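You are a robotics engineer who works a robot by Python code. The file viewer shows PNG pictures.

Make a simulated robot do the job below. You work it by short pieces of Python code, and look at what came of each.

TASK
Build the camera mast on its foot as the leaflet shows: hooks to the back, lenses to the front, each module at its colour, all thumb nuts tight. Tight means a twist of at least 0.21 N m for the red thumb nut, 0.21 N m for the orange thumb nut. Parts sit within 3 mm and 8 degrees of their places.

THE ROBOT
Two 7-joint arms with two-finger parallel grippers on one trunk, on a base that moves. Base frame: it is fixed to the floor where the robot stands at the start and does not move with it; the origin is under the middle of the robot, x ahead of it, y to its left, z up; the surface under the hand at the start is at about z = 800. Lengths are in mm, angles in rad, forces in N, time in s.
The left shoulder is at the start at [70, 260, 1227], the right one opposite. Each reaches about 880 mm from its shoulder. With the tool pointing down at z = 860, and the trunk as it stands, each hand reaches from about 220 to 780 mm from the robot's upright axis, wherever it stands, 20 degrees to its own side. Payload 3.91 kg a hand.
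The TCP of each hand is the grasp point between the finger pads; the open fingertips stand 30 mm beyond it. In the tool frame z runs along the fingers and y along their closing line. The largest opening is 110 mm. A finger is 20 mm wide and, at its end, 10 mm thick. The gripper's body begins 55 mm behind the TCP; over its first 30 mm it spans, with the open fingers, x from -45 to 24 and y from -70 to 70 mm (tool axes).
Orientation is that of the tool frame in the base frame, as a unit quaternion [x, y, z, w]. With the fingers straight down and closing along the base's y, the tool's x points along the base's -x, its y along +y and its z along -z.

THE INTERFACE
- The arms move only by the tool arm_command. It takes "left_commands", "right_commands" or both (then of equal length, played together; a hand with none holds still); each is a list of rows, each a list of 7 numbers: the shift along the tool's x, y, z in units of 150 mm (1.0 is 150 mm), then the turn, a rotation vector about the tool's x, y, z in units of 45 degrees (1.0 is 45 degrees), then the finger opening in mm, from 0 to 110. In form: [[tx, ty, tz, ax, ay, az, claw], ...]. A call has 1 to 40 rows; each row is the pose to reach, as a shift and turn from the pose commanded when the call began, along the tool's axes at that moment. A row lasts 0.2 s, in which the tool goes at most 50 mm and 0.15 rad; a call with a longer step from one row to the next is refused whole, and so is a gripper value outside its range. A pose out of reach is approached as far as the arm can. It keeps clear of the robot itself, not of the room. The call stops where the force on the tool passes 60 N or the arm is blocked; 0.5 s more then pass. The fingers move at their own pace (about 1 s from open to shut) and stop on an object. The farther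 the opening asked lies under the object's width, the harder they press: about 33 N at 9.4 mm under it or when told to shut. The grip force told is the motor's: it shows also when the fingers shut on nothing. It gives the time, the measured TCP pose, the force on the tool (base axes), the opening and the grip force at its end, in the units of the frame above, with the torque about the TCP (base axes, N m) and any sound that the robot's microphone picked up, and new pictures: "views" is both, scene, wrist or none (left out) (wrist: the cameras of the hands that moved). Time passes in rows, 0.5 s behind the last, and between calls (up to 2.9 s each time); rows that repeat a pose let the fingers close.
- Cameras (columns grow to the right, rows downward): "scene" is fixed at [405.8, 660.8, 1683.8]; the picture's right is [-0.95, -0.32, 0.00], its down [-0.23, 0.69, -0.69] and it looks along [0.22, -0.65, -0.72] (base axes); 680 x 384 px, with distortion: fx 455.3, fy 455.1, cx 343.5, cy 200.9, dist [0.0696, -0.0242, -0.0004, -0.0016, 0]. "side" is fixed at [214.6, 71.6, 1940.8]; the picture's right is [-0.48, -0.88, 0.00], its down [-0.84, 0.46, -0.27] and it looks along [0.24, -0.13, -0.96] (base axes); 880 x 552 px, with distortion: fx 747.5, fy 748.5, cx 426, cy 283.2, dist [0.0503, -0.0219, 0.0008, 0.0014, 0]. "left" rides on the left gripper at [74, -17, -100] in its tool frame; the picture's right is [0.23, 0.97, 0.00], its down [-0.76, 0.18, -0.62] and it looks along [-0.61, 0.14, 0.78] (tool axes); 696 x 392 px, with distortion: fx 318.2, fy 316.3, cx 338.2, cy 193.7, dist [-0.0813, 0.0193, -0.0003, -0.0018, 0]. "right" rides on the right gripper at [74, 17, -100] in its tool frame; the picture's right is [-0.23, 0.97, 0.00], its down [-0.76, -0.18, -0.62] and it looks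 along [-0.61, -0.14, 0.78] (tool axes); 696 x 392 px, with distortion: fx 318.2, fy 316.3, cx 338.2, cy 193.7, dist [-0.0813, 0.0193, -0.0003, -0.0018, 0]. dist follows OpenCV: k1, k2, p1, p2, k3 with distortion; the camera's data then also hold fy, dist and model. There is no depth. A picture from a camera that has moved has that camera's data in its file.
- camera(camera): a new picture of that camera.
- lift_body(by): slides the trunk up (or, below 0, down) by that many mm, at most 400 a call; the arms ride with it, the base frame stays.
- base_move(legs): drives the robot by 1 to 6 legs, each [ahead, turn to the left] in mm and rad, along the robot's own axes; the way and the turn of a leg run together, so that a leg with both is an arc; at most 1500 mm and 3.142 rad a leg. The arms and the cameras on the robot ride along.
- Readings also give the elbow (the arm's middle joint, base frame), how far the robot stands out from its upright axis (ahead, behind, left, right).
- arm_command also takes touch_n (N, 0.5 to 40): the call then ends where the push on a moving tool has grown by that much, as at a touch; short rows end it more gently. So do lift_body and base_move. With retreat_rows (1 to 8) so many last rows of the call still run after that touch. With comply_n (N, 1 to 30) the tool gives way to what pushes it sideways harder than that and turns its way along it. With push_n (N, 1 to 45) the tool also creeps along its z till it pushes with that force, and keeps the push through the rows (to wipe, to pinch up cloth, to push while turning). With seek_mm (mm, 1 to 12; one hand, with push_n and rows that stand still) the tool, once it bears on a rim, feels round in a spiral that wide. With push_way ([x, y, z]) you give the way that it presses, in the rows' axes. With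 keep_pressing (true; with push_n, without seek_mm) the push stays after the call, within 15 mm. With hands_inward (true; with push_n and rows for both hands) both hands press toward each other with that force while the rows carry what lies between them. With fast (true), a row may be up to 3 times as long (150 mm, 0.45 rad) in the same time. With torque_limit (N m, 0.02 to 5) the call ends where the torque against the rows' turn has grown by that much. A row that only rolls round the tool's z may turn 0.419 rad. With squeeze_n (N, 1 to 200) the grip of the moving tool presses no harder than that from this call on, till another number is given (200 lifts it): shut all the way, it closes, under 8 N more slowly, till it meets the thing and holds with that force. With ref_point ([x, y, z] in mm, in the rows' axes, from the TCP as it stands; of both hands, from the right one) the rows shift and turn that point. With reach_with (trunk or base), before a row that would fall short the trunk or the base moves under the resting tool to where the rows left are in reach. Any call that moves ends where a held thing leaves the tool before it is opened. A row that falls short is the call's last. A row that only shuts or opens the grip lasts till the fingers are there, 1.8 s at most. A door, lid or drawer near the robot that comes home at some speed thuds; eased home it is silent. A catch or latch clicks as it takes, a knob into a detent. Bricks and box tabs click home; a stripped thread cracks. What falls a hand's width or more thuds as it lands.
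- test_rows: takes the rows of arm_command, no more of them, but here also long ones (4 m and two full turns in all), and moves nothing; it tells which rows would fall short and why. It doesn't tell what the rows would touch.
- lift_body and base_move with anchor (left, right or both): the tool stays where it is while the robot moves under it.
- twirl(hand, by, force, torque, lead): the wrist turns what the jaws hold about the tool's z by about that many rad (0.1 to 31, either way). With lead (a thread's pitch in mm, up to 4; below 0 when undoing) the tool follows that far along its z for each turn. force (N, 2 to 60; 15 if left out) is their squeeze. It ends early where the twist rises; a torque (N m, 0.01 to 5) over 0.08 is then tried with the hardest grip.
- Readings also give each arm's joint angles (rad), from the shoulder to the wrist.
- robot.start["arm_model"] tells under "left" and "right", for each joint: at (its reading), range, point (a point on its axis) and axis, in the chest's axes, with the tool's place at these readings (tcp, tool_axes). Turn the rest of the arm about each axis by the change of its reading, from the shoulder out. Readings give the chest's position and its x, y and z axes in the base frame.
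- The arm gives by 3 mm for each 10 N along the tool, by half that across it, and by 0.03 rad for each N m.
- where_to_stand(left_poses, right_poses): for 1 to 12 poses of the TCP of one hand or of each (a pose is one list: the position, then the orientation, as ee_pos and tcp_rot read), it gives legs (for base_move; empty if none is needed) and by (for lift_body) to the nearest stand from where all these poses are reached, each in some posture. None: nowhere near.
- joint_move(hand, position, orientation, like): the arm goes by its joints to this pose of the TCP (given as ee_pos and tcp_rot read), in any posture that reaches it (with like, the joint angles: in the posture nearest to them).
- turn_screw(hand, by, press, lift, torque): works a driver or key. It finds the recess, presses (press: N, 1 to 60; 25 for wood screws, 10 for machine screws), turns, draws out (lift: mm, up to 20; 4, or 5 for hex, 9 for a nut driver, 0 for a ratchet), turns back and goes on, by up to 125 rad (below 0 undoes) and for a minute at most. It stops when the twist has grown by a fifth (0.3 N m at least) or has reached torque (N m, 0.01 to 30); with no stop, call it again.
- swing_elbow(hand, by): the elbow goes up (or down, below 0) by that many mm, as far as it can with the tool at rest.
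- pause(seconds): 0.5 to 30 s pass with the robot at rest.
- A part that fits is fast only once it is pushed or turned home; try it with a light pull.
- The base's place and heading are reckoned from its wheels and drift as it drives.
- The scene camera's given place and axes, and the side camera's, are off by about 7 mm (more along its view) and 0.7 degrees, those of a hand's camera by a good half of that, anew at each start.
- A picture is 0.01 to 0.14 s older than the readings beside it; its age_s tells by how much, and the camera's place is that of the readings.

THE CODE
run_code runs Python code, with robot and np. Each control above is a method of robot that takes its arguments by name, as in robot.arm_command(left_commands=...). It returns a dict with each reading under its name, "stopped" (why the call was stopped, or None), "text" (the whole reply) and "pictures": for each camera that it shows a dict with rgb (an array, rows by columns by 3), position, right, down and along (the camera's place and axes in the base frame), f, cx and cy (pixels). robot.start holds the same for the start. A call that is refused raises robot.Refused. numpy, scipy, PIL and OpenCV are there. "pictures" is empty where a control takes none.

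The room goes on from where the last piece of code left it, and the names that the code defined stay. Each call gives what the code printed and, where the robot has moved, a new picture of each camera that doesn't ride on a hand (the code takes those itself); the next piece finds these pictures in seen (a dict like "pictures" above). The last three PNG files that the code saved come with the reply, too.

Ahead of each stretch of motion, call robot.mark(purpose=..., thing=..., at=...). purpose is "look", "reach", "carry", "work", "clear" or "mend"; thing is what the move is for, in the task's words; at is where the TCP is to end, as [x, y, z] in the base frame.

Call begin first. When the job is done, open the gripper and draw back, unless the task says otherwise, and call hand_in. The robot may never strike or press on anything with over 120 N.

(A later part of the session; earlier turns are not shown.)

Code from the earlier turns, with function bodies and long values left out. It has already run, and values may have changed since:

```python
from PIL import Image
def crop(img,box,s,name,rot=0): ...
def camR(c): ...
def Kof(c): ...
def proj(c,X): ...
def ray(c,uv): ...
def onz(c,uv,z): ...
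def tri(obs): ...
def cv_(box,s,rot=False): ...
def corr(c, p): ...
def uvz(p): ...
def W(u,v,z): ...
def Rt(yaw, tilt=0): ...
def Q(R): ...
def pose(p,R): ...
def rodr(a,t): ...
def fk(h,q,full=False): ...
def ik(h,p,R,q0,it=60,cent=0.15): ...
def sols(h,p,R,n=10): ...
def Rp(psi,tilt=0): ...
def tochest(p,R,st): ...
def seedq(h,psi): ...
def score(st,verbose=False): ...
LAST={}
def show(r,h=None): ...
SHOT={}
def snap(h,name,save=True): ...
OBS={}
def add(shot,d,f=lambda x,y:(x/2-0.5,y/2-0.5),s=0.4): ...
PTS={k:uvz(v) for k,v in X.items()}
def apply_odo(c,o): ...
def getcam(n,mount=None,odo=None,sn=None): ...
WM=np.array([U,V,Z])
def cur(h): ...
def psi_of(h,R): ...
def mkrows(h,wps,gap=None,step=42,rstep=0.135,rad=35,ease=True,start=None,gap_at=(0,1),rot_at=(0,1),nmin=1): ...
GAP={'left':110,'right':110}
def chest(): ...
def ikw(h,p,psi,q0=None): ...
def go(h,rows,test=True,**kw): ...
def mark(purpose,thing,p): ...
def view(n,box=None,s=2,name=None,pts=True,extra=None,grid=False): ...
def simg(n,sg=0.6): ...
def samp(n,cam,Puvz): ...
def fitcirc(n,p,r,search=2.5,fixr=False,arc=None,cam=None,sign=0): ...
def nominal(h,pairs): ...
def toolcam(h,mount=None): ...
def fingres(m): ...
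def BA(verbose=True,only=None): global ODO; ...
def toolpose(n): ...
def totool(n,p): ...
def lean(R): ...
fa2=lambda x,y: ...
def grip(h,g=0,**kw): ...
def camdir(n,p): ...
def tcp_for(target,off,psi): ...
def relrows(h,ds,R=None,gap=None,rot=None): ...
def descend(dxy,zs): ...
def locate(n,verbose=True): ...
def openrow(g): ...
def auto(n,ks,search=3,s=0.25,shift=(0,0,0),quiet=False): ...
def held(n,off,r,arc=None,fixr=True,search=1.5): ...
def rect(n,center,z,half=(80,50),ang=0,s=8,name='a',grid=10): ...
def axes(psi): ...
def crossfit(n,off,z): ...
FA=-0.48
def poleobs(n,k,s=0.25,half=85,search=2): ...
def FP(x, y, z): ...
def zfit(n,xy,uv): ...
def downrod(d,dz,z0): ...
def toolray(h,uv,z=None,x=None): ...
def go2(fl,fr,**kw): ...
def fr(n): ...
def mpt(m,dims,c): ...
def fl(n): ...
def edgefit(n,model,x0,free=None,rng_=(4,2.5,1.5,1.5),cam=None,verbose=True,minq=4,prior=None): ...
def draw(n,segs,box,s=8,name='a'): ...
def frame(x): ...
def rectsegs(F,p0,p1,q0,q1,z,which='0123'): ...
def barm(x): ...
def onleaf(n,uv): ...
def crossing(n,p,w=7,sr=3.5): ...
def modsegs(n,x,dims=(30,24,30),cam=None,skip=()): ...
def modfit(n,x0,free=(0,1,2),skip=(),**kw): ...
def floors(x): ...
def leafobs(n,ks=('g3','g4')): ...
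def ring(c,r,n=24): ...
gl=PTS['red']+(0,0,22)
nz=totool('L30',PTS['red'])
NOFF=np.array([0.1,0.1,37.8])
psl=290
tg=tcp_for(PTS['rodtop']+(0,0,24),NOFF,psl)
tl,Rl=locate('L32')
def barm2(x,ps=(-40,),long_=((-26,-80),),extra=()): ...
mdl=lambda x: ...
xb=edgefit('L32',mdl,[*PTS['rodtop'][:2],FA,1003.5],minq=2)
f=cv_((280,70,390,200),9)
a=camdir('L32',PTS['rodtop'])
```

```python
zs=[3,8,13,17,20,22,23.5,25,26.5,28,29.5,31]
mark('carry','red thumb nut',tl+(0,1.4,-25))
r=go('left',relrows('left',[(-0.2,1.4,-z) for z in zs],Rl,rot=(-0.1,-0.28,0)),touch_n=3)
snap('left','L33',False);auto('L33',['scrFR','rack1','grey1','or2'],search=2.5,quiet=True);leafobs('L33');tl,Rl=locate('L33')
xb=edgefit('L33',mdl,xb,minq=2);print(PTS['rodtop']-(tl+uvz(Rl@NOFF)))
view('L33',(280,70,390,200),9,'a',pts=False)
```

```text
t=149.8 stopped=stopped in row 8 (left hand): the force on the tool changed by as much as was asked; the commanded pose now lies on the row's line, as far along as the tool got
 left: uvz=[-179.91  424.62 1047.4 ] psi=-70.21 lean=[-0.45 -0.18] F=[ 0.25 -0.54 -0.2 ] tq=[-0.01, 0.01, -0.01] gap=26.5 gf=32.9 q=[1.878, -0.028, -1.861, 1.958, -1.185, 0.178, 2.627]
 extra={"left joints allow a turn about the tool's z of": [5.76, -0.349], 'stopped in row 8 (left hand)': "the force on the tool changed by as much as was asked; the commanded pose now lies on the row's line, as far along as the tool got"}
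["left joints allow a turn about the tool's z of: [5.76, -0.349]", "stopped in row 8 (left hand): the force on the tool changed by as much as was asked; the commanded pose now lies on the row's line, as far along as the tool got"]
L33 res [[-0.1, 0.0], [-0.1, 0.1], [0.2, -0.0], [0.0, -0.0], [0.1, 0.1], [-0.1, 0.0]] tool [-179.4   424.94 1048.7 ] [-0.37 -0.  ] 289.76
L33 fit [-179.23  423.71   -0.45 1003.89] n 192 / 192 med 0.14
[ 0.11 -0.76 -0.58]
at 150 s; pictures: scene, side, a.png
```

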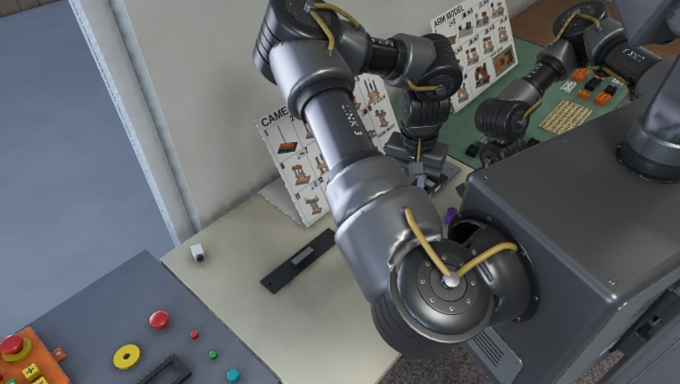

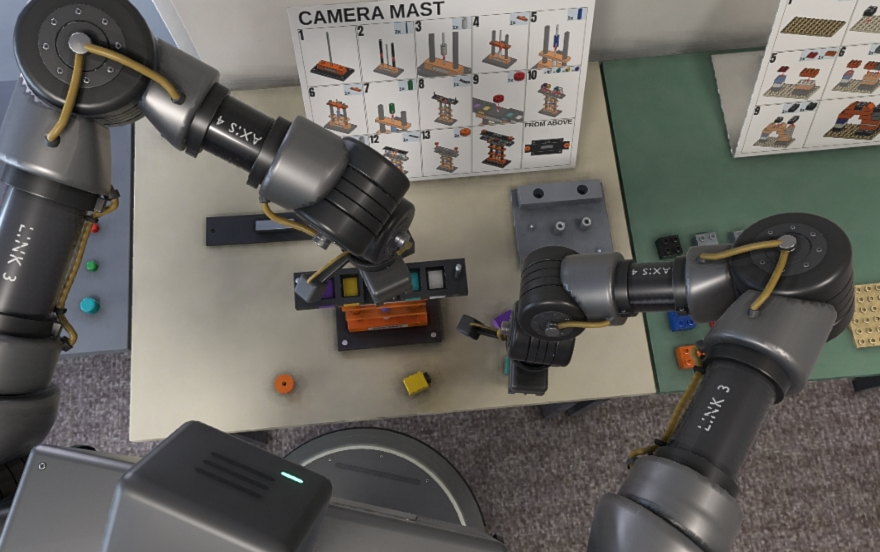

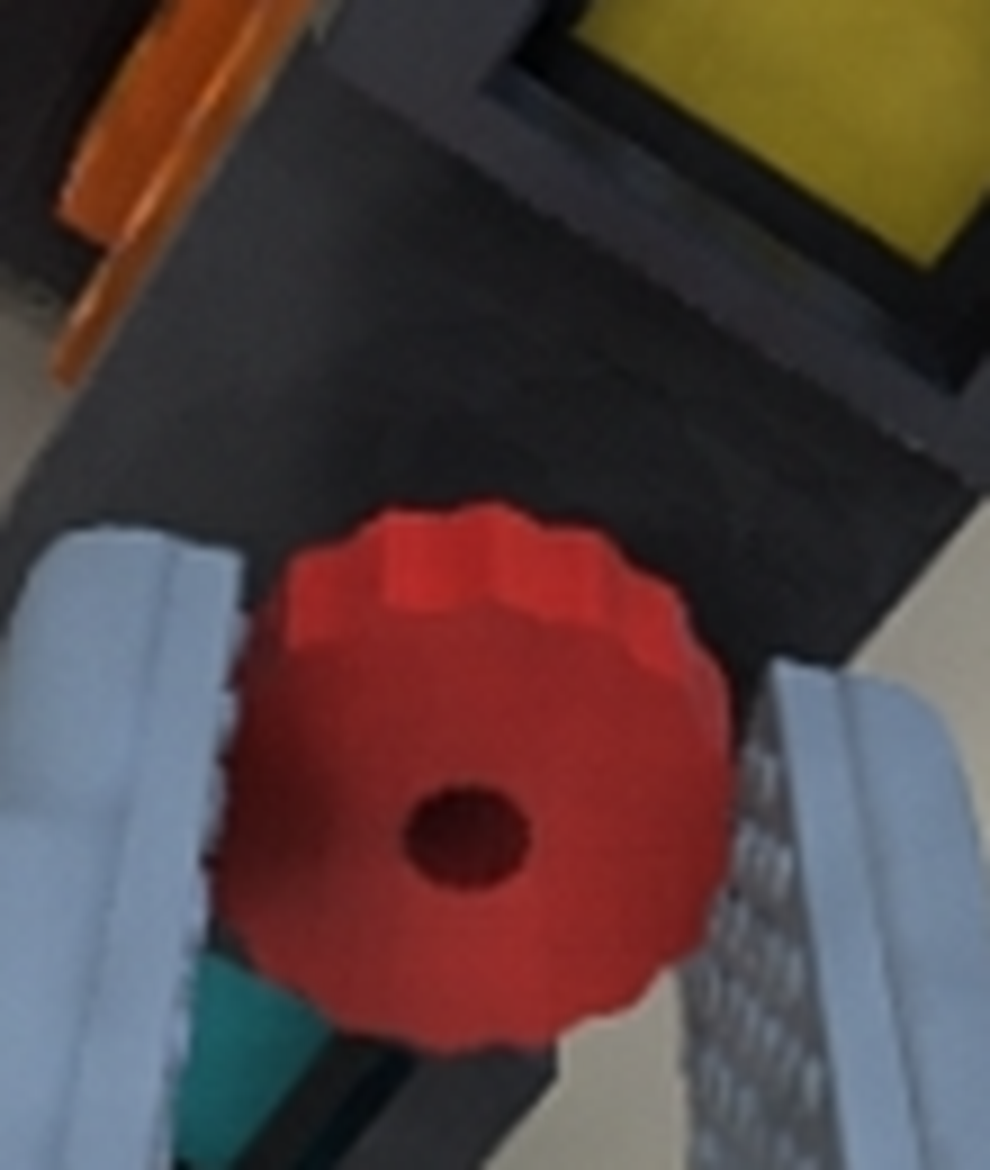

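```python
def turnrows(h,R,shift,ang,n,lead=2,g=0):
    s=R.T@(np.array(shift,float)@WM)/150
    rows=[[*map(float,s),0,0,0,float(g)] for i in range(lead)]
    for i in range(1,n+1): rows.append([*map(float,s),0,0,float(ang*i/n/(np.pi/4)),float(g)])
    return rows
mark('work','red thumb nut',tl+(0,-0.8,-2))
z0=cur('left')[0][2]
r=go('left',turnrows('left',Rl,(0.2,-0.8,0),5.0,15,lead=4),push_n=4,torque_limit=0.15)
print(cur('left')[0][2]-z0)
snap('left','L34',False);view('L34')
```

```text
t=154.1 stopped=None
 left: uvz=[-178.92  422.99 1038.2 ] psi=3.00 lean=[ 0.03 -0.11] F=[ 2.21 -2.61  5.2 ] tq=[0.01, 0.13, 0.02] gap=26.5 gf=33.2 q=[2.053, -0.115, -2.126, 1.984, -0.834, 0.218, -2.311]
 extra={"left joints allow a turn about the tool's z of": [0.698, -5.411]}
["left joints allow a turn about the tool's z of: [0.698, -5.411]"]
-9.200000000000045
at 154 s; pictures: scene, side, L34.png
```

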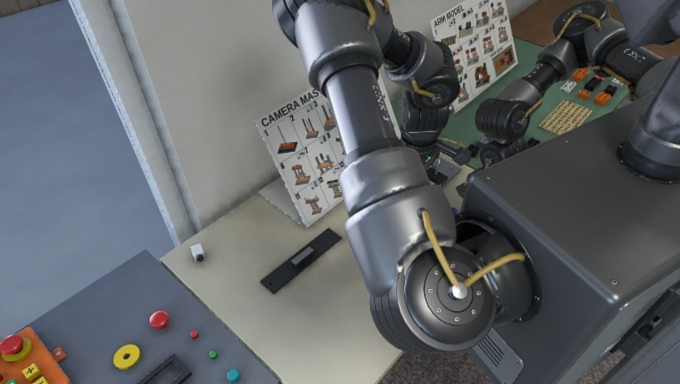

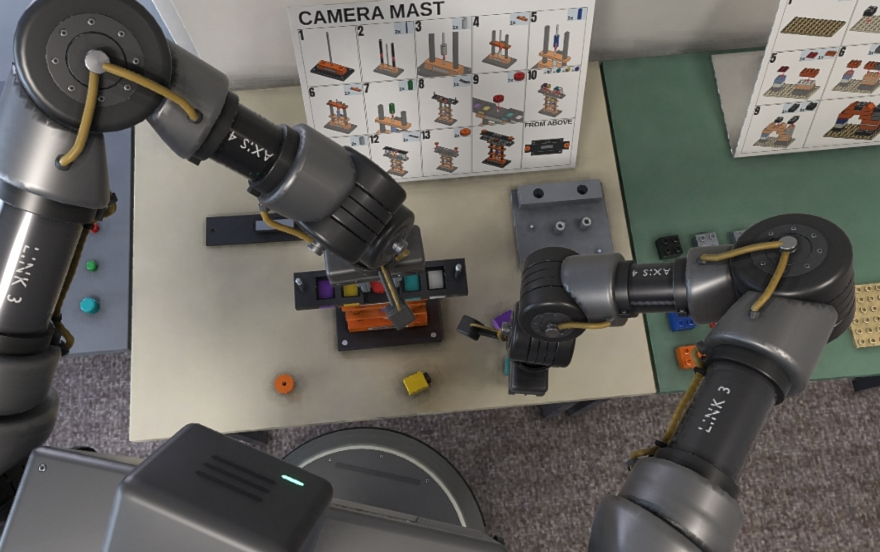

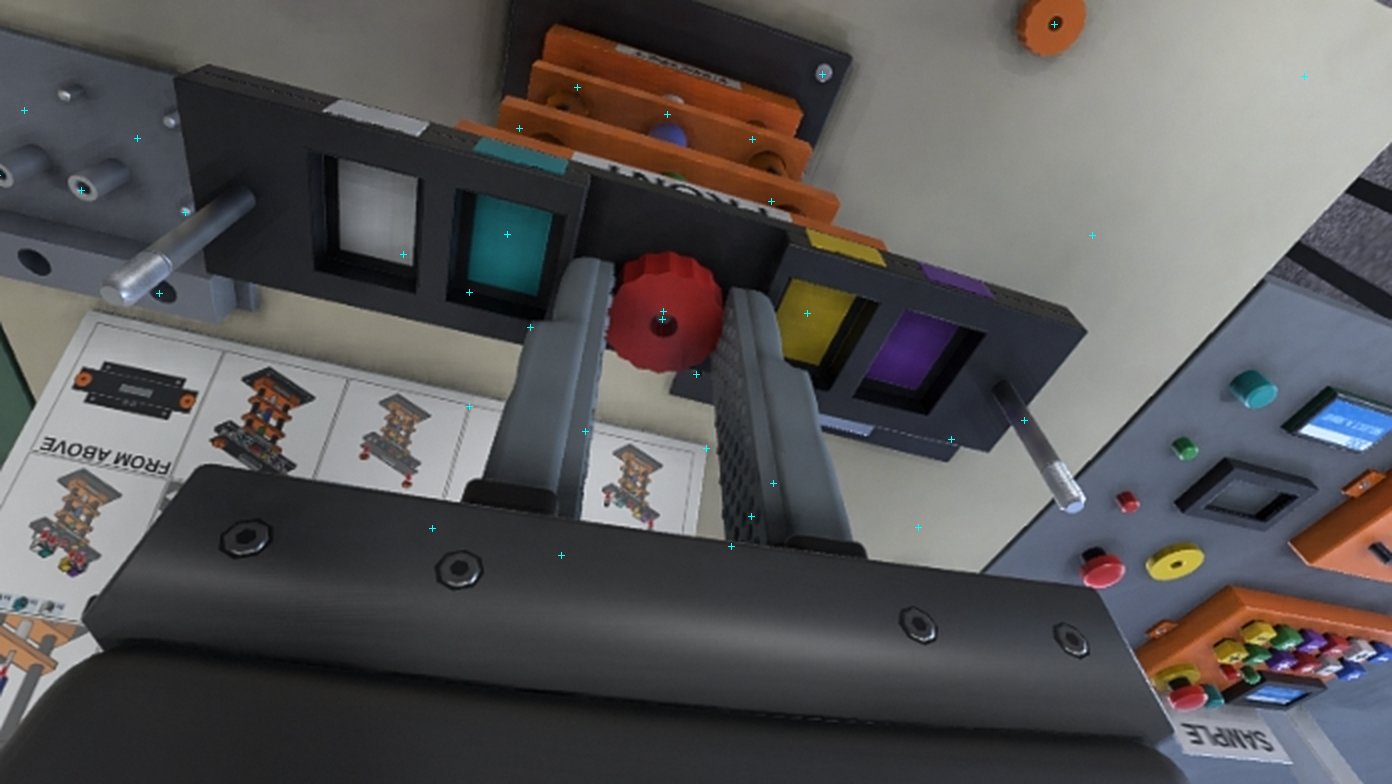

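```python
auto('L34',['scrFL','or1','grey1'],search=2.5,quiet=True);leafobs('L34',('g4',))
tl,Rl=locate('L34')
mdl4=lambda x:barm2(x,ps=(72,-72),long_=(),extra=[((40+12.7,-15.6,0),(40+12.7,15.6,0)),((40-12.7,-15.6,0),(40+12.7,-15.6,0)),((-40-12.7,-15.6,0),(-40+12.7,-15.6,0))])
xb=edgefit('L34',mdl4,xb,minq=2);draw('L34',mdl4(xb),(80,20,560,240),3,'a')
c=held('L34',(0,0,23.3),14,fixr=False);c=held('L34',(0,0,23.3),3.3,fixr=False)
print('fingertips over rim',tl[2]-30-xb[3],'nut bottom over seat',tl[2]-37.8-(xb[3]-7.5))
f=lambda x,y:(x/2-.5,y/2-.5)
print('recess floor',zfit('L34',frame(xb)(-24,-24,0),f(787,229)),zfit('L34',frame(xb)(24,-24,0),f(591,178)))
view('L34',(270,70,420,200),8,'b',pts=False,extra={str(i):frame(xb)(p,-24,z) for i,(p,z) in enumerate([(24,0),(-24,0),(24,-8),(-24,-8),(0,-8),(12,-8),(-12,-8)])})
```

```text
L34 res [[-0.1, -0.1], [0.1, 0.1], [-0.1, 0.1], [0.2, -0.1]] tool [-179.5   423.77 1038.86] [ 0.12 -0.  ] 3.02
L34 fit [-179.19  424.27   -0.56 1003.62] n 230 / 230 med 0.29
held (0, 0, 23.3) -> [ 0.25  0.07 23.3 ] r 13.85 q 5.0 [-179.5   423.52 1015.56]
held (0, 0, 23.3) -> [ 0.25 -0.01 23.3 ] r 3.26 q 5.6 [-179.43  423.51 1015.56]
fingertips over rim 5.236744429993223 nut bottom over seat 4.936744429993269
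recess floor (np.float64(996.2), np.float64(1.27)) (np.float64(998.2), np.float64(0.06))
at 154 s; pictures: a.png, b.png
```

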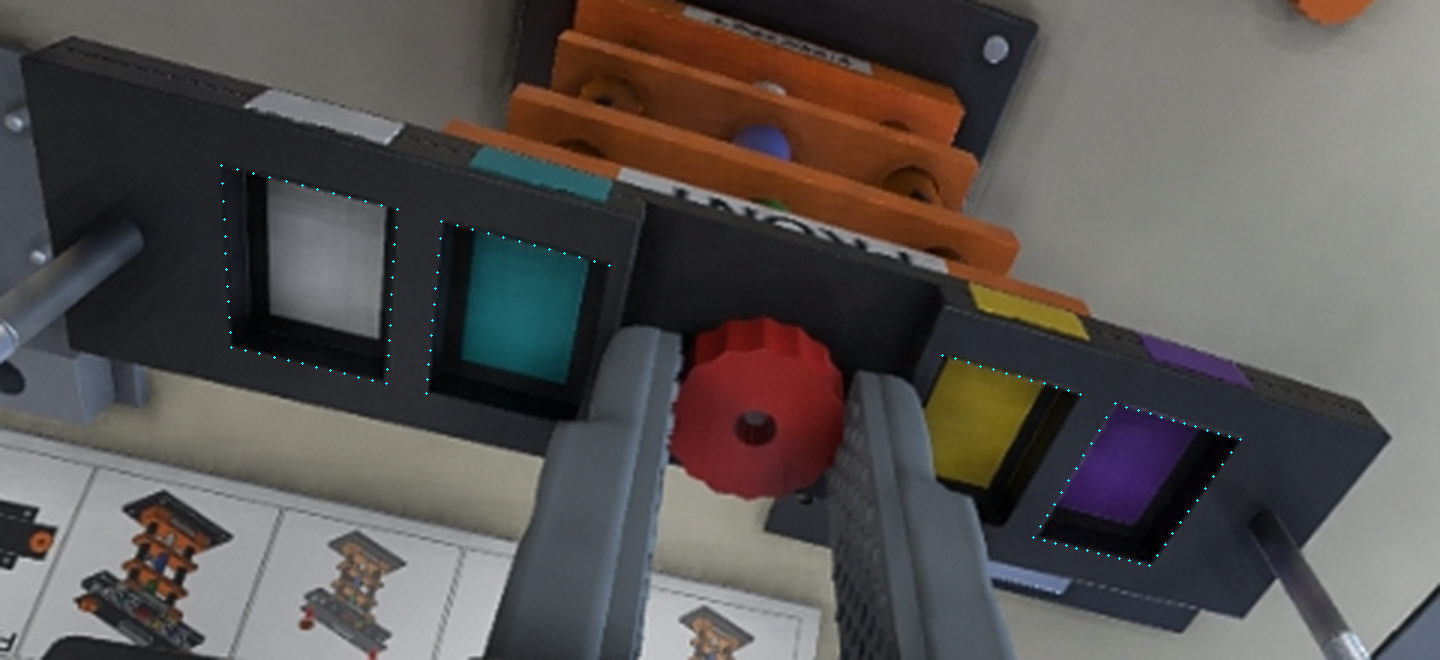

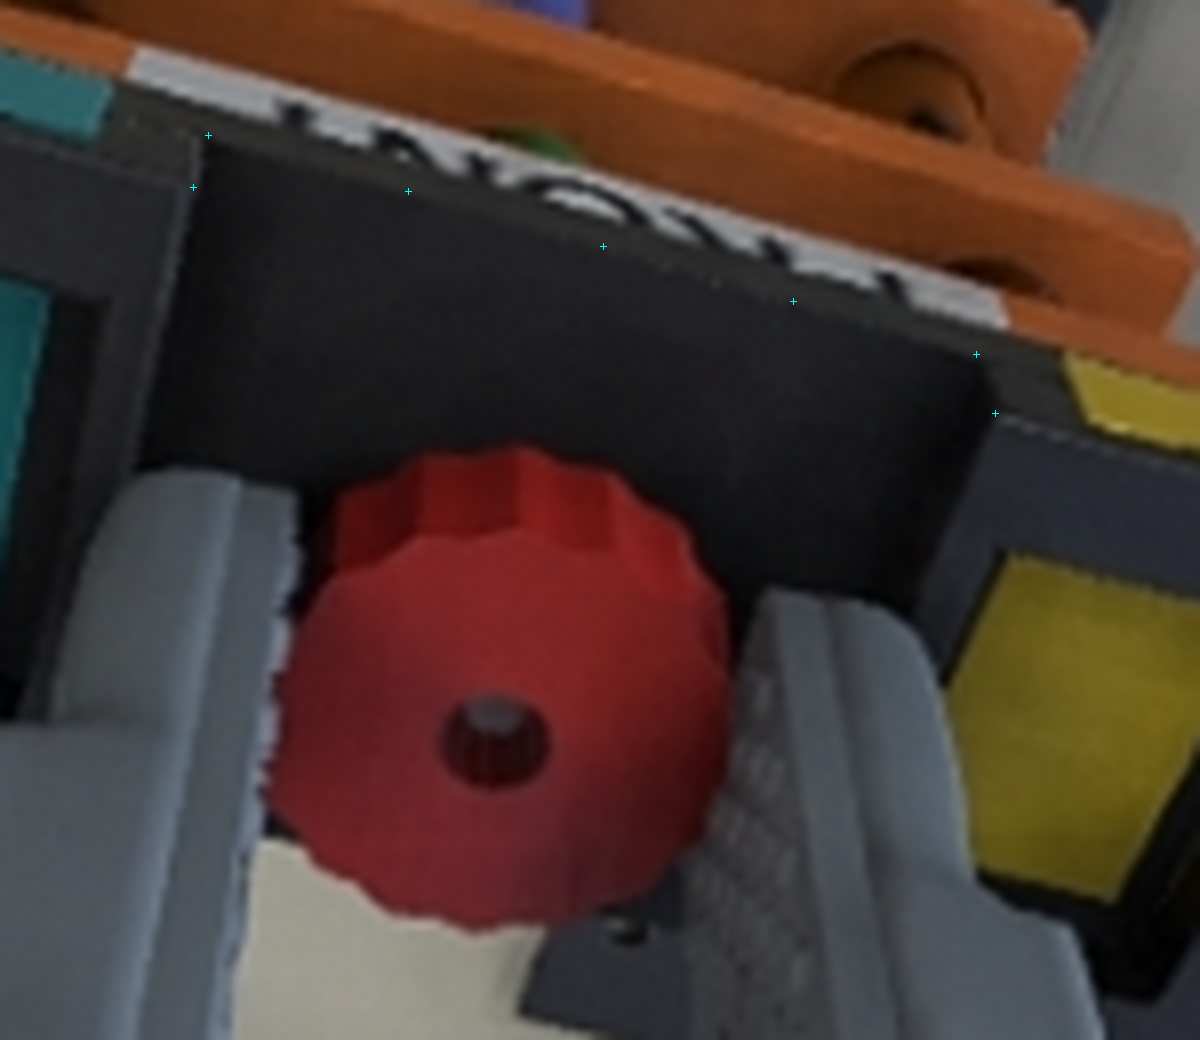

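```python
import inspect
print(GAP, cur('left'), cur('right'))
```

```text
{'left': 0.0, 'right': 44.0} (array([-178.92,  422.99, 1038.2 ]), array([[-0.93,  0.37, -0.  ],
       [ 0.37,  0.93,  0.  ],
       [ 0.  , -0.  , -1.  ]])) (array([  5.62, 324.2 , 875.9 ]), array([[ 0.57,  0.82,  0.  ],
       [ 0.82, -0.57,  0.  ],
       [ 0.  ,  0.  , -1.  ]]))
at 154 s; pictures: none, as the robot has not moved
```

```python
view('L34',(200,60,520,330),4,'a',pts=False)
print(robot.start['text'][:3000] if 'text' in robot.start else robot.start.keys())
print(LAST['left_joint angles'])
print([ (j['range']) for j in robot.start['arm_model']['left']['joints']] if 'joints' in robot.start['arm_model']['left'] else robot.start['arm_model']['left'])
```

```text
t: 0.0
left_ee_pos: [311.5, 56.7, 1254.5]
left_tcp_rot: [0.0, 1.0, 0.0, 0.0]
left_contact_force: [0.2, -0.6, -0.7]
left_torque: [-0.01, 0.04, -0.01]
left_finger_gap: 109.9
left_finger_force: 0.1
left_joint angles: [2.339, 0.204, -1.321, 2.126, -1.431, 0.84, -2.627]
left_elbow: [334.8, 305.6, 1493.4]
right_ee_pos: [422.6, -279.4, 1284.3]
right_tcp_rot: [0.0, 1.0, 0.003, 0.002]
right_contact_force: [-0.2, -0.2, 0.6]
right_torque: [-0.02, 0.05, -0.03]
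right_finger_gap: 110.2
right_finger_force: 0.0
right_joint angles: [-0.466, 2.56, 1.037, 1.909, -1.459, 0.876, 2.697]
right_elbow: [232.7, -447.4, 1515.7]
trunk travel left (down, up): [-737.0, 203.0]
robot x, y, heading: [-1.5, -1.5, 0.007]
stands out: [475.0, 284.0, 380.0, 523.0]
chest position: [0.4, 0.6, 1226.6]
chest axes: [[1.0, 0.0, -0.0001], [0.0, 1.0, 0.0001], [0.0001, -0.0001, 1.0]]
[2.053, -0.115, -2.126, 1.984, -0.834, 0.218, -2.311]
{'at': [2.33944, 0.20385, -1.32121, 2.12651, -1.43117, 0.83898, -2.62637], 'range': [[-1.15192, 2.96706], [-0.40143, 2.56563], [-2.56563, 2.56563], [0.03491, 2.51327], [-1.46608, 1.46608], [-2.00713, 2.00713], [-3.00197, 3.00197]], 'point': [[69.8, 187.9, 0.1], [69.8, 260.3, 0.1], [149.7, 283.3, 77.4], [335.2, 307.5, 267.4], [261.0, 85.4, 269.1], [311.2, 57.0, 217.3], [311.2, 57.0, 162.3]], 'axis': [[0.0, -1.0, 0.0001], [-0.6953, 0.0001, 0.7187], [-0.7038, -0.2026, -0.6809], [0.7097, -0.2419, -0.6617], [-0.5817, 0.3286, -0.7441], [0.4923, 0.8704, -0.0005], [0.0, 0.0005, 1.0]], 'slides': [False, False, False, False, False, False, False], 'tcp': [311.2, 56.9, 27.3], 'tool_axes': [[-1.0, -0.0006, 0.0], [-0.0006, 1.0, -0.0005], [0.0, -0.0005, -1.0]]}
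at 154 s; pictures: a.png
```

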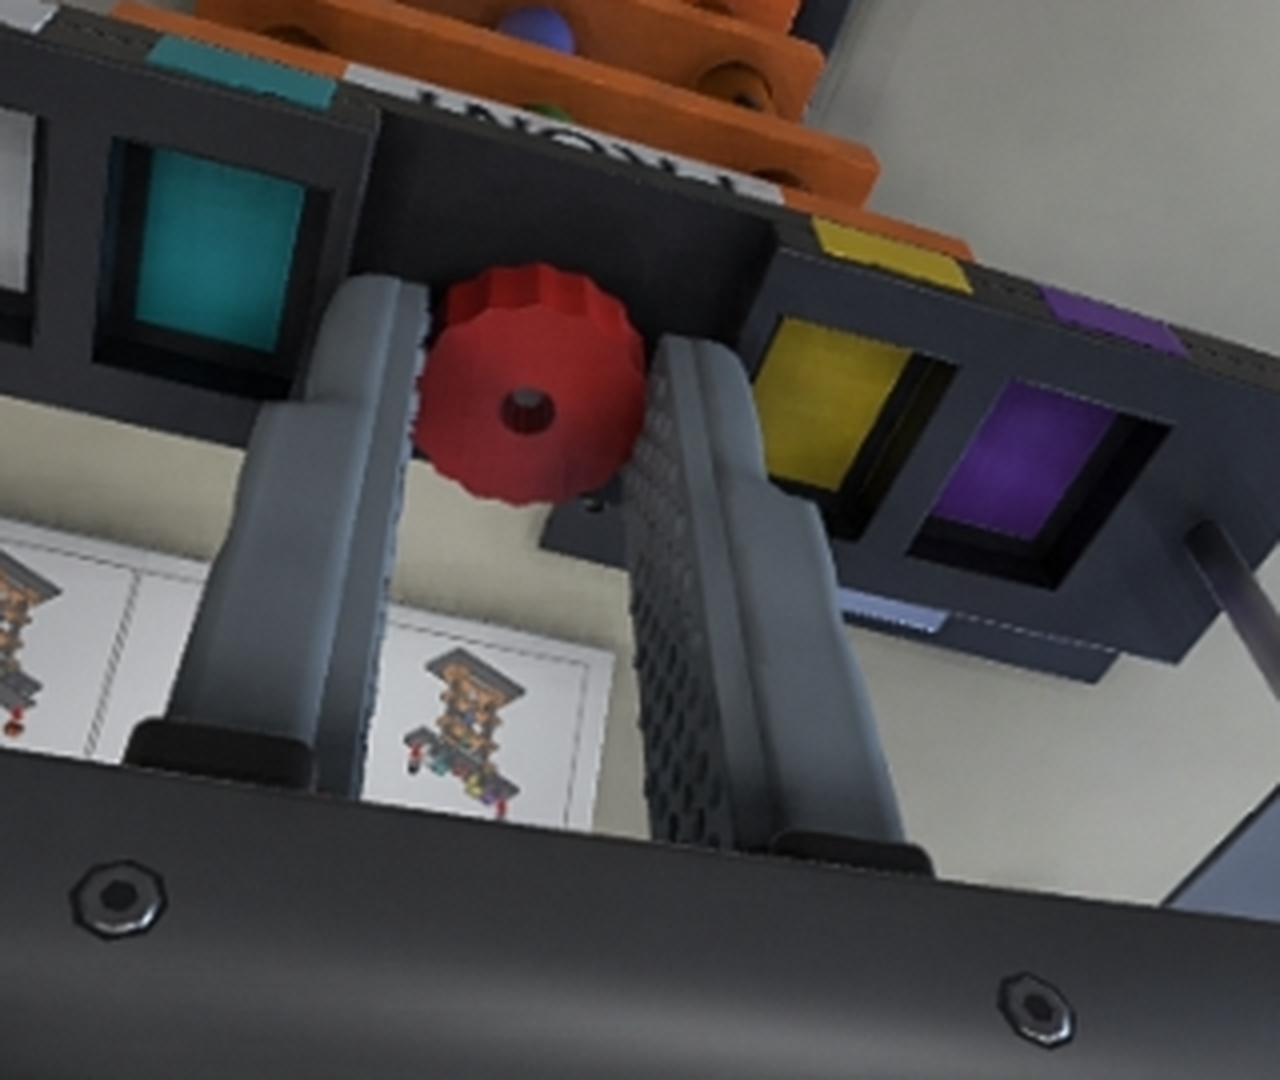

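```python
mark('work','red thumb nut',(-179.5,423.8,1036))
r=robot.twirl(hand='left',by=6.3,lead=1.0,torque=0.3)
print(r['text']); show(r,'left'); GAP['left']=LAST['left_finger_gap']
snap('left','L35',False); view('L35',(200,60,520,330),4,'a',pts=False)
```

```text
t: 179.8
left_ee_pos: [459.4, -15.8, 1036.1]
left_tcp_rot: [0.204, 0.979, 0.001, 0.0]
left_contact_force: [-0.2, 0.1, 1.0]
left_mean force: [0.39, 0.11, -0.38]
left_torque: [-0.02, 0.01, -0.03]
left_finger_gap: 41.9
left_finger_force: 0.1
left_joint angles: [1.834, -0.03, -1.854, 1.955, -1.206, 0.14, -2.409]
left_elbow: [633.1, 123.6, 1384.9]
right_ee_pos: [290.7, -141.7, 875.9]
right_tcp_rot: [0.885, 0.466, 0.002, 0.001]
right_contact_force: [-0.6, 0.0, -1.0]
right_mean force: [0.19, -0.25, -0.11]
right_torque: [-0.01, 0.02, -0.01]
right_finger_gap: 43.6
right_finger_force: 0.1
right_joint angles: [1.499, 0.476, -2.149, 2.183, -1.084, -0.393, -1.653]
right_elbow: [193.9, -327.9, 1250.4]
trunk travel left (down, up): [-800.0, 140.0]
robot x, y, heading: [164.5, 253.9, -0.741]
stands out: [510.0, 284.0, 323.0, 487.0]
chest position: [163.6, 255.6, 1290.8]
chest axes: [[0.7382, -0.6746, -0.0002], [0.6746, 0.7382, 0.0002], [0.0, -0.0003, 1.0]]
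fingers rolled: 6.301
strokes: 3
t=179.8 stopped=None
 left: uvz=[-179.09  423.35 1036.1 ] psi=1.36 lean=[-0.11 -0.03] F=[-0.01 -0.22  1.  ] tq=[-0.02, 0.01, -0.03] gap=41.9 gf=0.1 q=[1.834, -0.03, -1.854, 1.955, -1.206, 0.14, -2.409]
 extra={'left_mean force': [0.39, 0.11, -0.38], 'right_mean force': [0.19, -0.25, -0.11], 'fingers rolled': 6.301, 'strokes': 3}
at 180 s; pictures: scene, side, a.png
```

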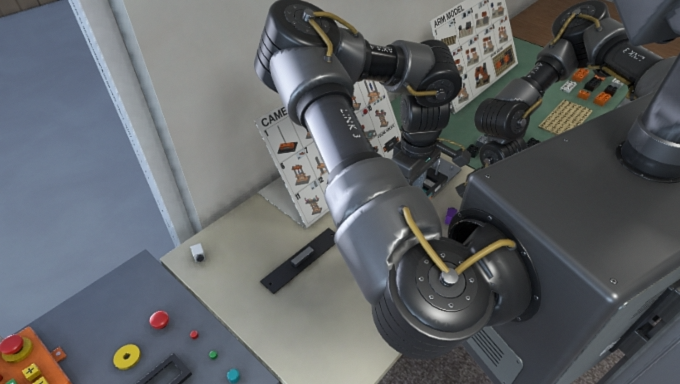

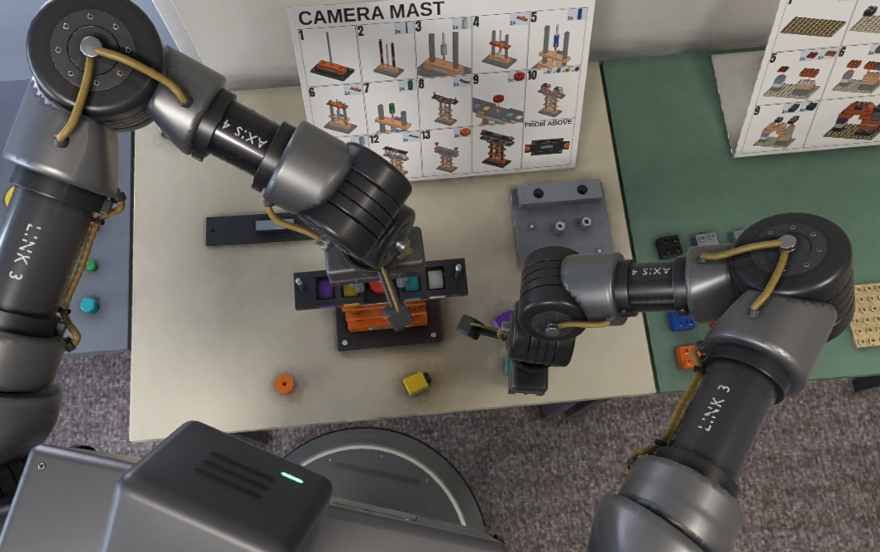

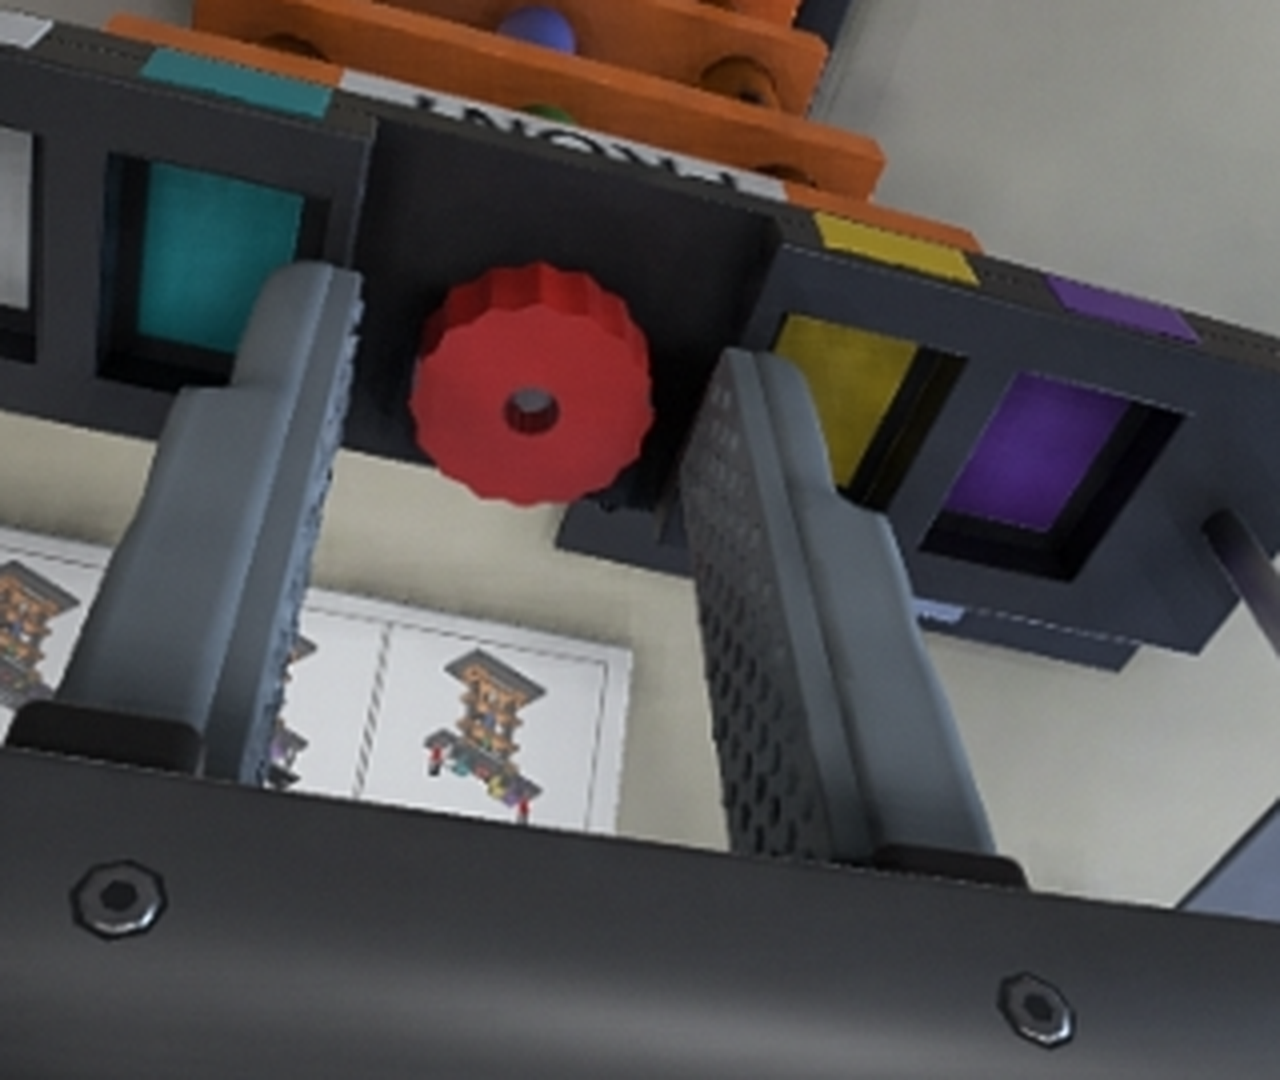

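```python
print([k for s,k in OBS if s=='L34'])
a=np.hstack([np.array(Image.fromarray(SHOT[n]['rgb']).crop((315,145,350,180)).resize((700,700),Image.BICUBIC)) for n in('L34','L35')])
Image.fromarray(np.clip(a*1.6,0,255).astype('uint8')).save('a.png')
```

```text
['scrFL', 'or1', 'grey1', 'g4']
at 180 s; pictures: a.png
```

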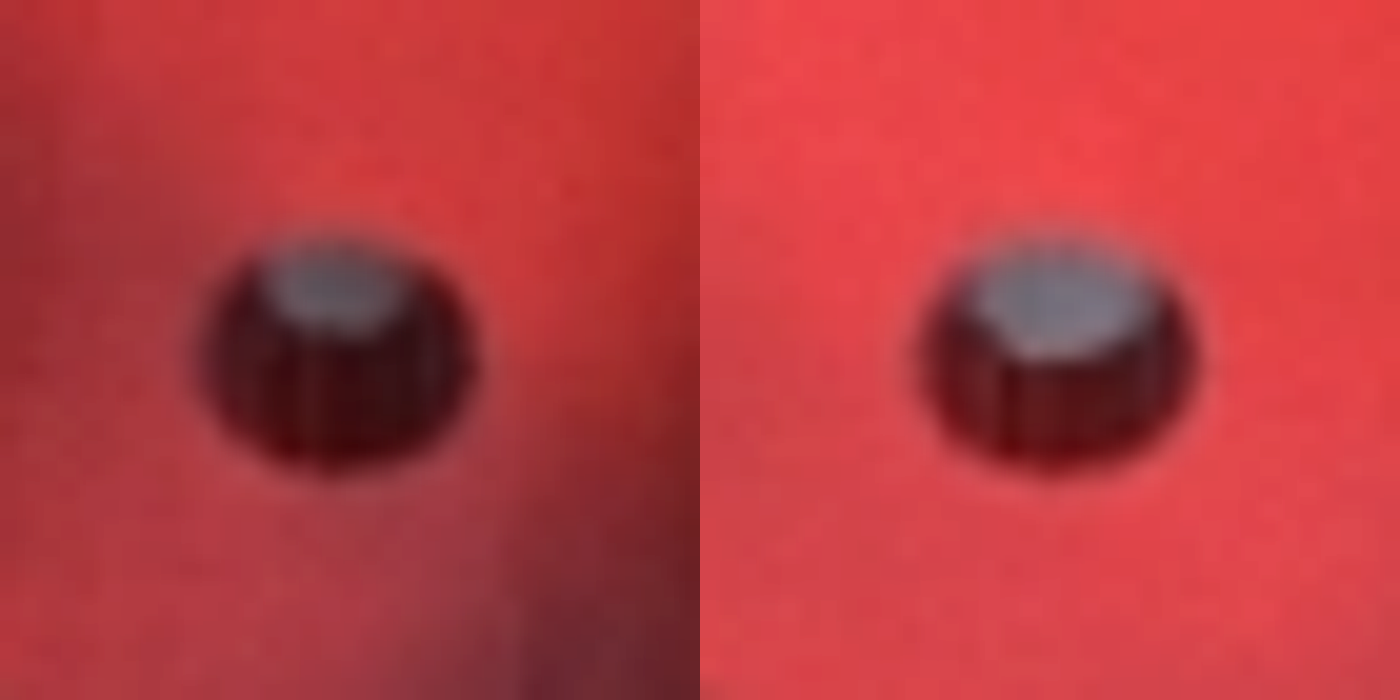

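```python
mark('work','red thumb nut',(-179.5,423.8,1035))
r=robot.twirl(hand='left',by=25,lead=0.35,torque=0.3)
print([l for l in r['text'].split('\n') if not any(l.startswith(k) for k in('t:','left_','right_','trunk','robot x','stands','chest'))]); show(r,'left'); GAP['left']=LAST['left_finger_gap']
snap('left','L36',False); view('L36',(200,60,520,330),4,'a',pts=False)
```

```text
['fingers rolled: 16.493', 'strokes: 8', 'stopped: the twist at the wrist rose to the torque asked for']
t=255.3 stopped=the twist at the wrist rose to the torque asked for
 left: uvz=[-178.5   425.39 1033.1 ] psi=131.99 lean=[-0.83 -0.65] F=[-0.13  0.27  0.  ] tq=[0.02, 0.02, -0.03] gap=41.3 gf=0.1 q=[1.667, -0.007, -1.656, 1.908, -1.463, 0.08, -0.188]
 extra={'left_mean force': [-0.16, 0.08, -0.1], 'right_mean force': [0.01, -0.23, 0.03], 'fingers rolled': 16.493, 'strokes': 8}
at 255 s; pictures: scene, side, a.png
```

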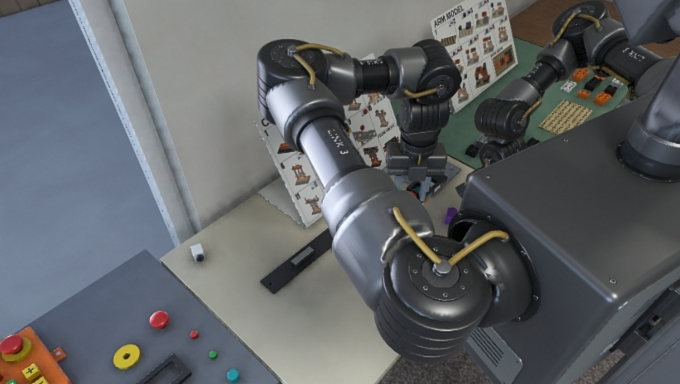

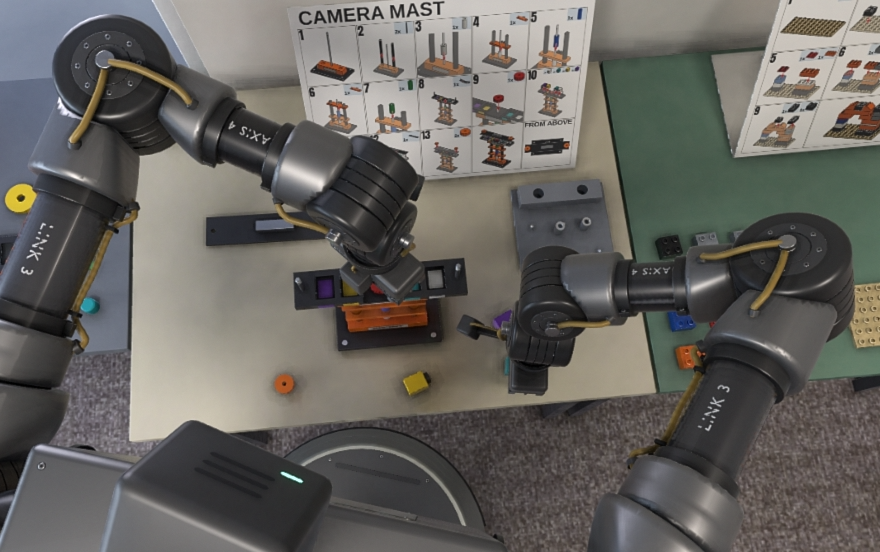

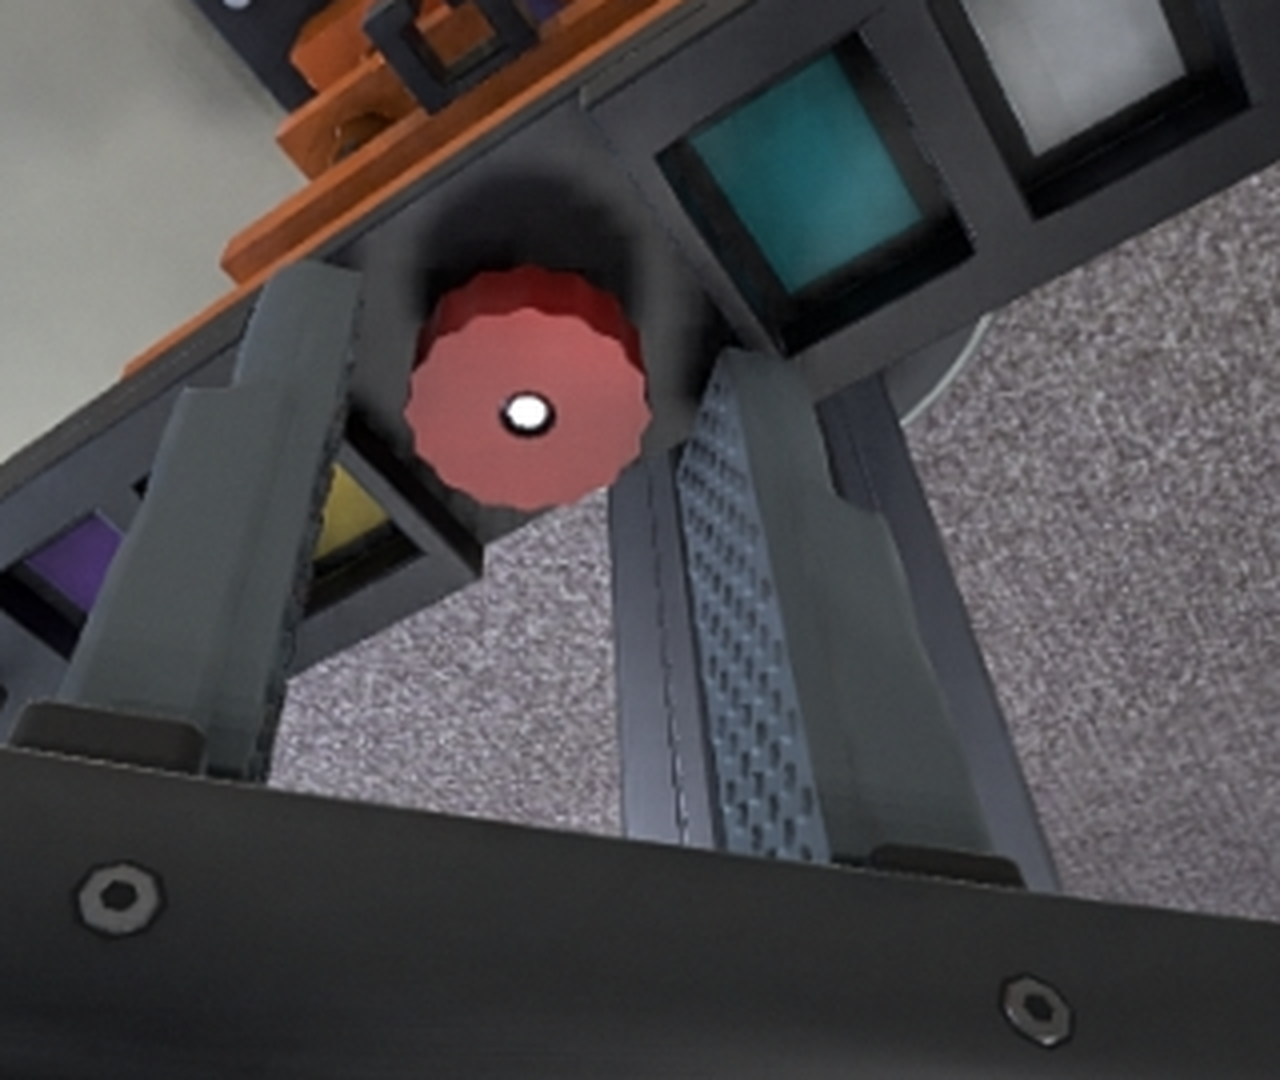

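```python
view('L36',None,2,'a')
print(xb, PTS.get('rodtop'))
```

```text
[-179.19  424.27   -0.56 1003.62] [-179.66  424.23 1010.32]
at 255 s; pictures: a.png
```

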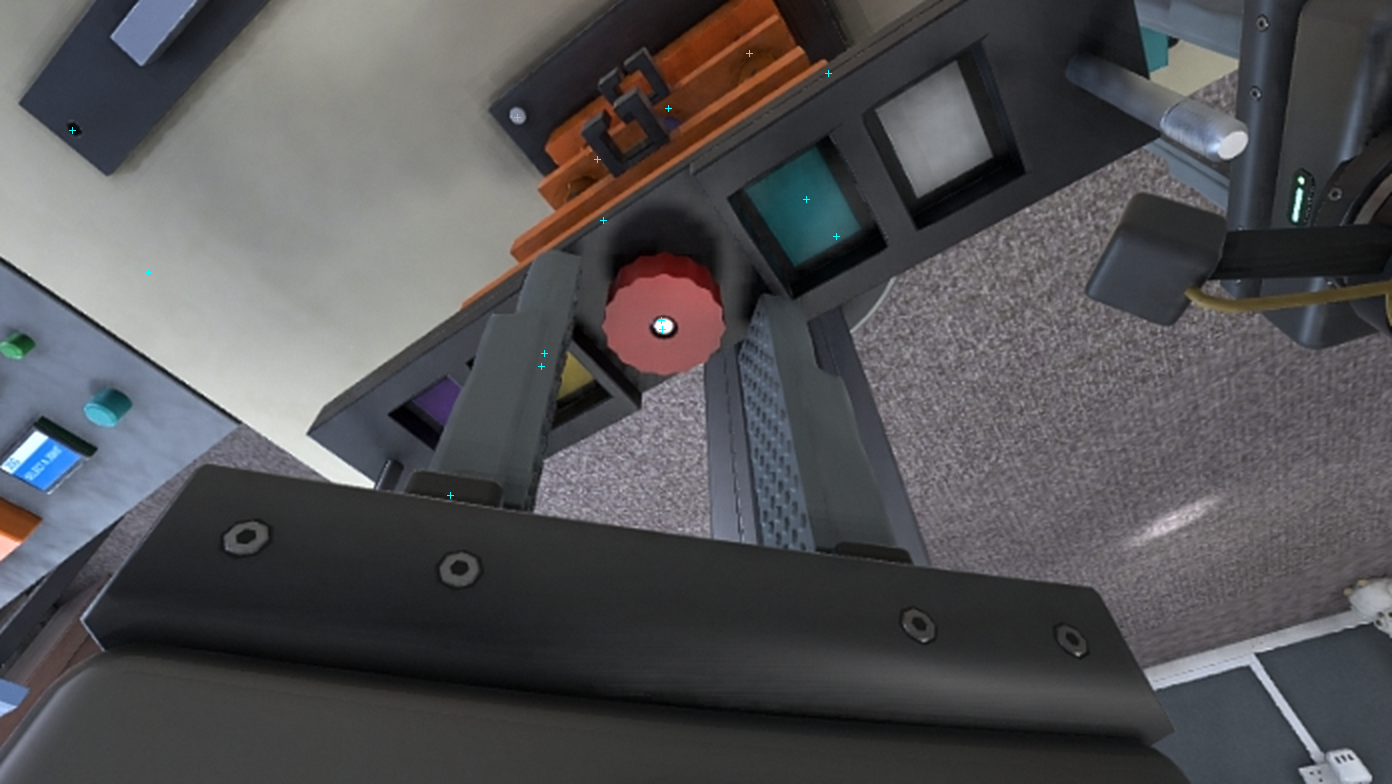

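```python
n='L36'
auto(n,['scrBL','covR'])
t,R=locate(n)
m5=lambda x:barm2(x,ps=(40,72),long_=(),extra=[((30,-23.8,0),(95,-23.8,0)),((-75,-23.8,0),(-30,-23.8,0)),((-72-12.7,-10,0),(-72-12.7,15.6,0)),((-72-12.7,15.6,0),(-72+5,15.6,0))])
x=edgefit(n,m5,xb,[0,1,2,3])
draw(n,m5(x),(140,0,640,260),2.8,'a')
c,r_,q,px=fitcirc(n,(-179.6,424.2,1010.3),3.15,2);print(c,r_,q,px)
print('nut top z',zfit(n,x[:2],px), totool(n,c))
for nn in('L34','L35','L36'):
    tt,RR=toolpose(nn); 
    p=tt+uvz(RR@np.array([0,0,23.3]))
    c,r_,q,px=fitcirc(nn,p,13.6,1.5,arc=(camdir(nn,p)+180-50,camdir(nn,p)+180+50),fixr=True); c2,r2,q2,px2=fitcirc(nn,p,3.15,2)
    print(nn,totool(nn,c),totool(nn,c2),r2,px2)
```

```text
L36 scrBL d [0.64 0.36] r 3.93 q 10.4 [517.68 115.82] 
covR outside
L36 res [[-0.0, 0.0]] tool [-178.51  425.2  1034.44] [-0.98 -0.78] 131.92
L36 fit [-179.02  425.46   -0.37 1004.03] n 303 / 308 med 0.25
[-179.74  423.66 1010.3 ] 2.893896460254126 9.261710646791316 [331.5  164.35]
nut top z (np.float64(1013.0), np.float64(1.12)) [-1.42  0.36 24.18]
L34 [-0.05 -0.32 23.3 ] [ 0.26 -0.01 23.3 ] 3.2620261642233723 [331.49 162.36]
L35 [-0.    0.51 23.3 ] [ 0.29  0.44 23.3 ] 3.2919935323981027 [332.43 162.47]
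L36 [-0.99 -0.19 23.32] [-0.86  0.28 23.32] 2.8962544238602925 [331.58 164.37]
at 255 s; pictures: a.png
```

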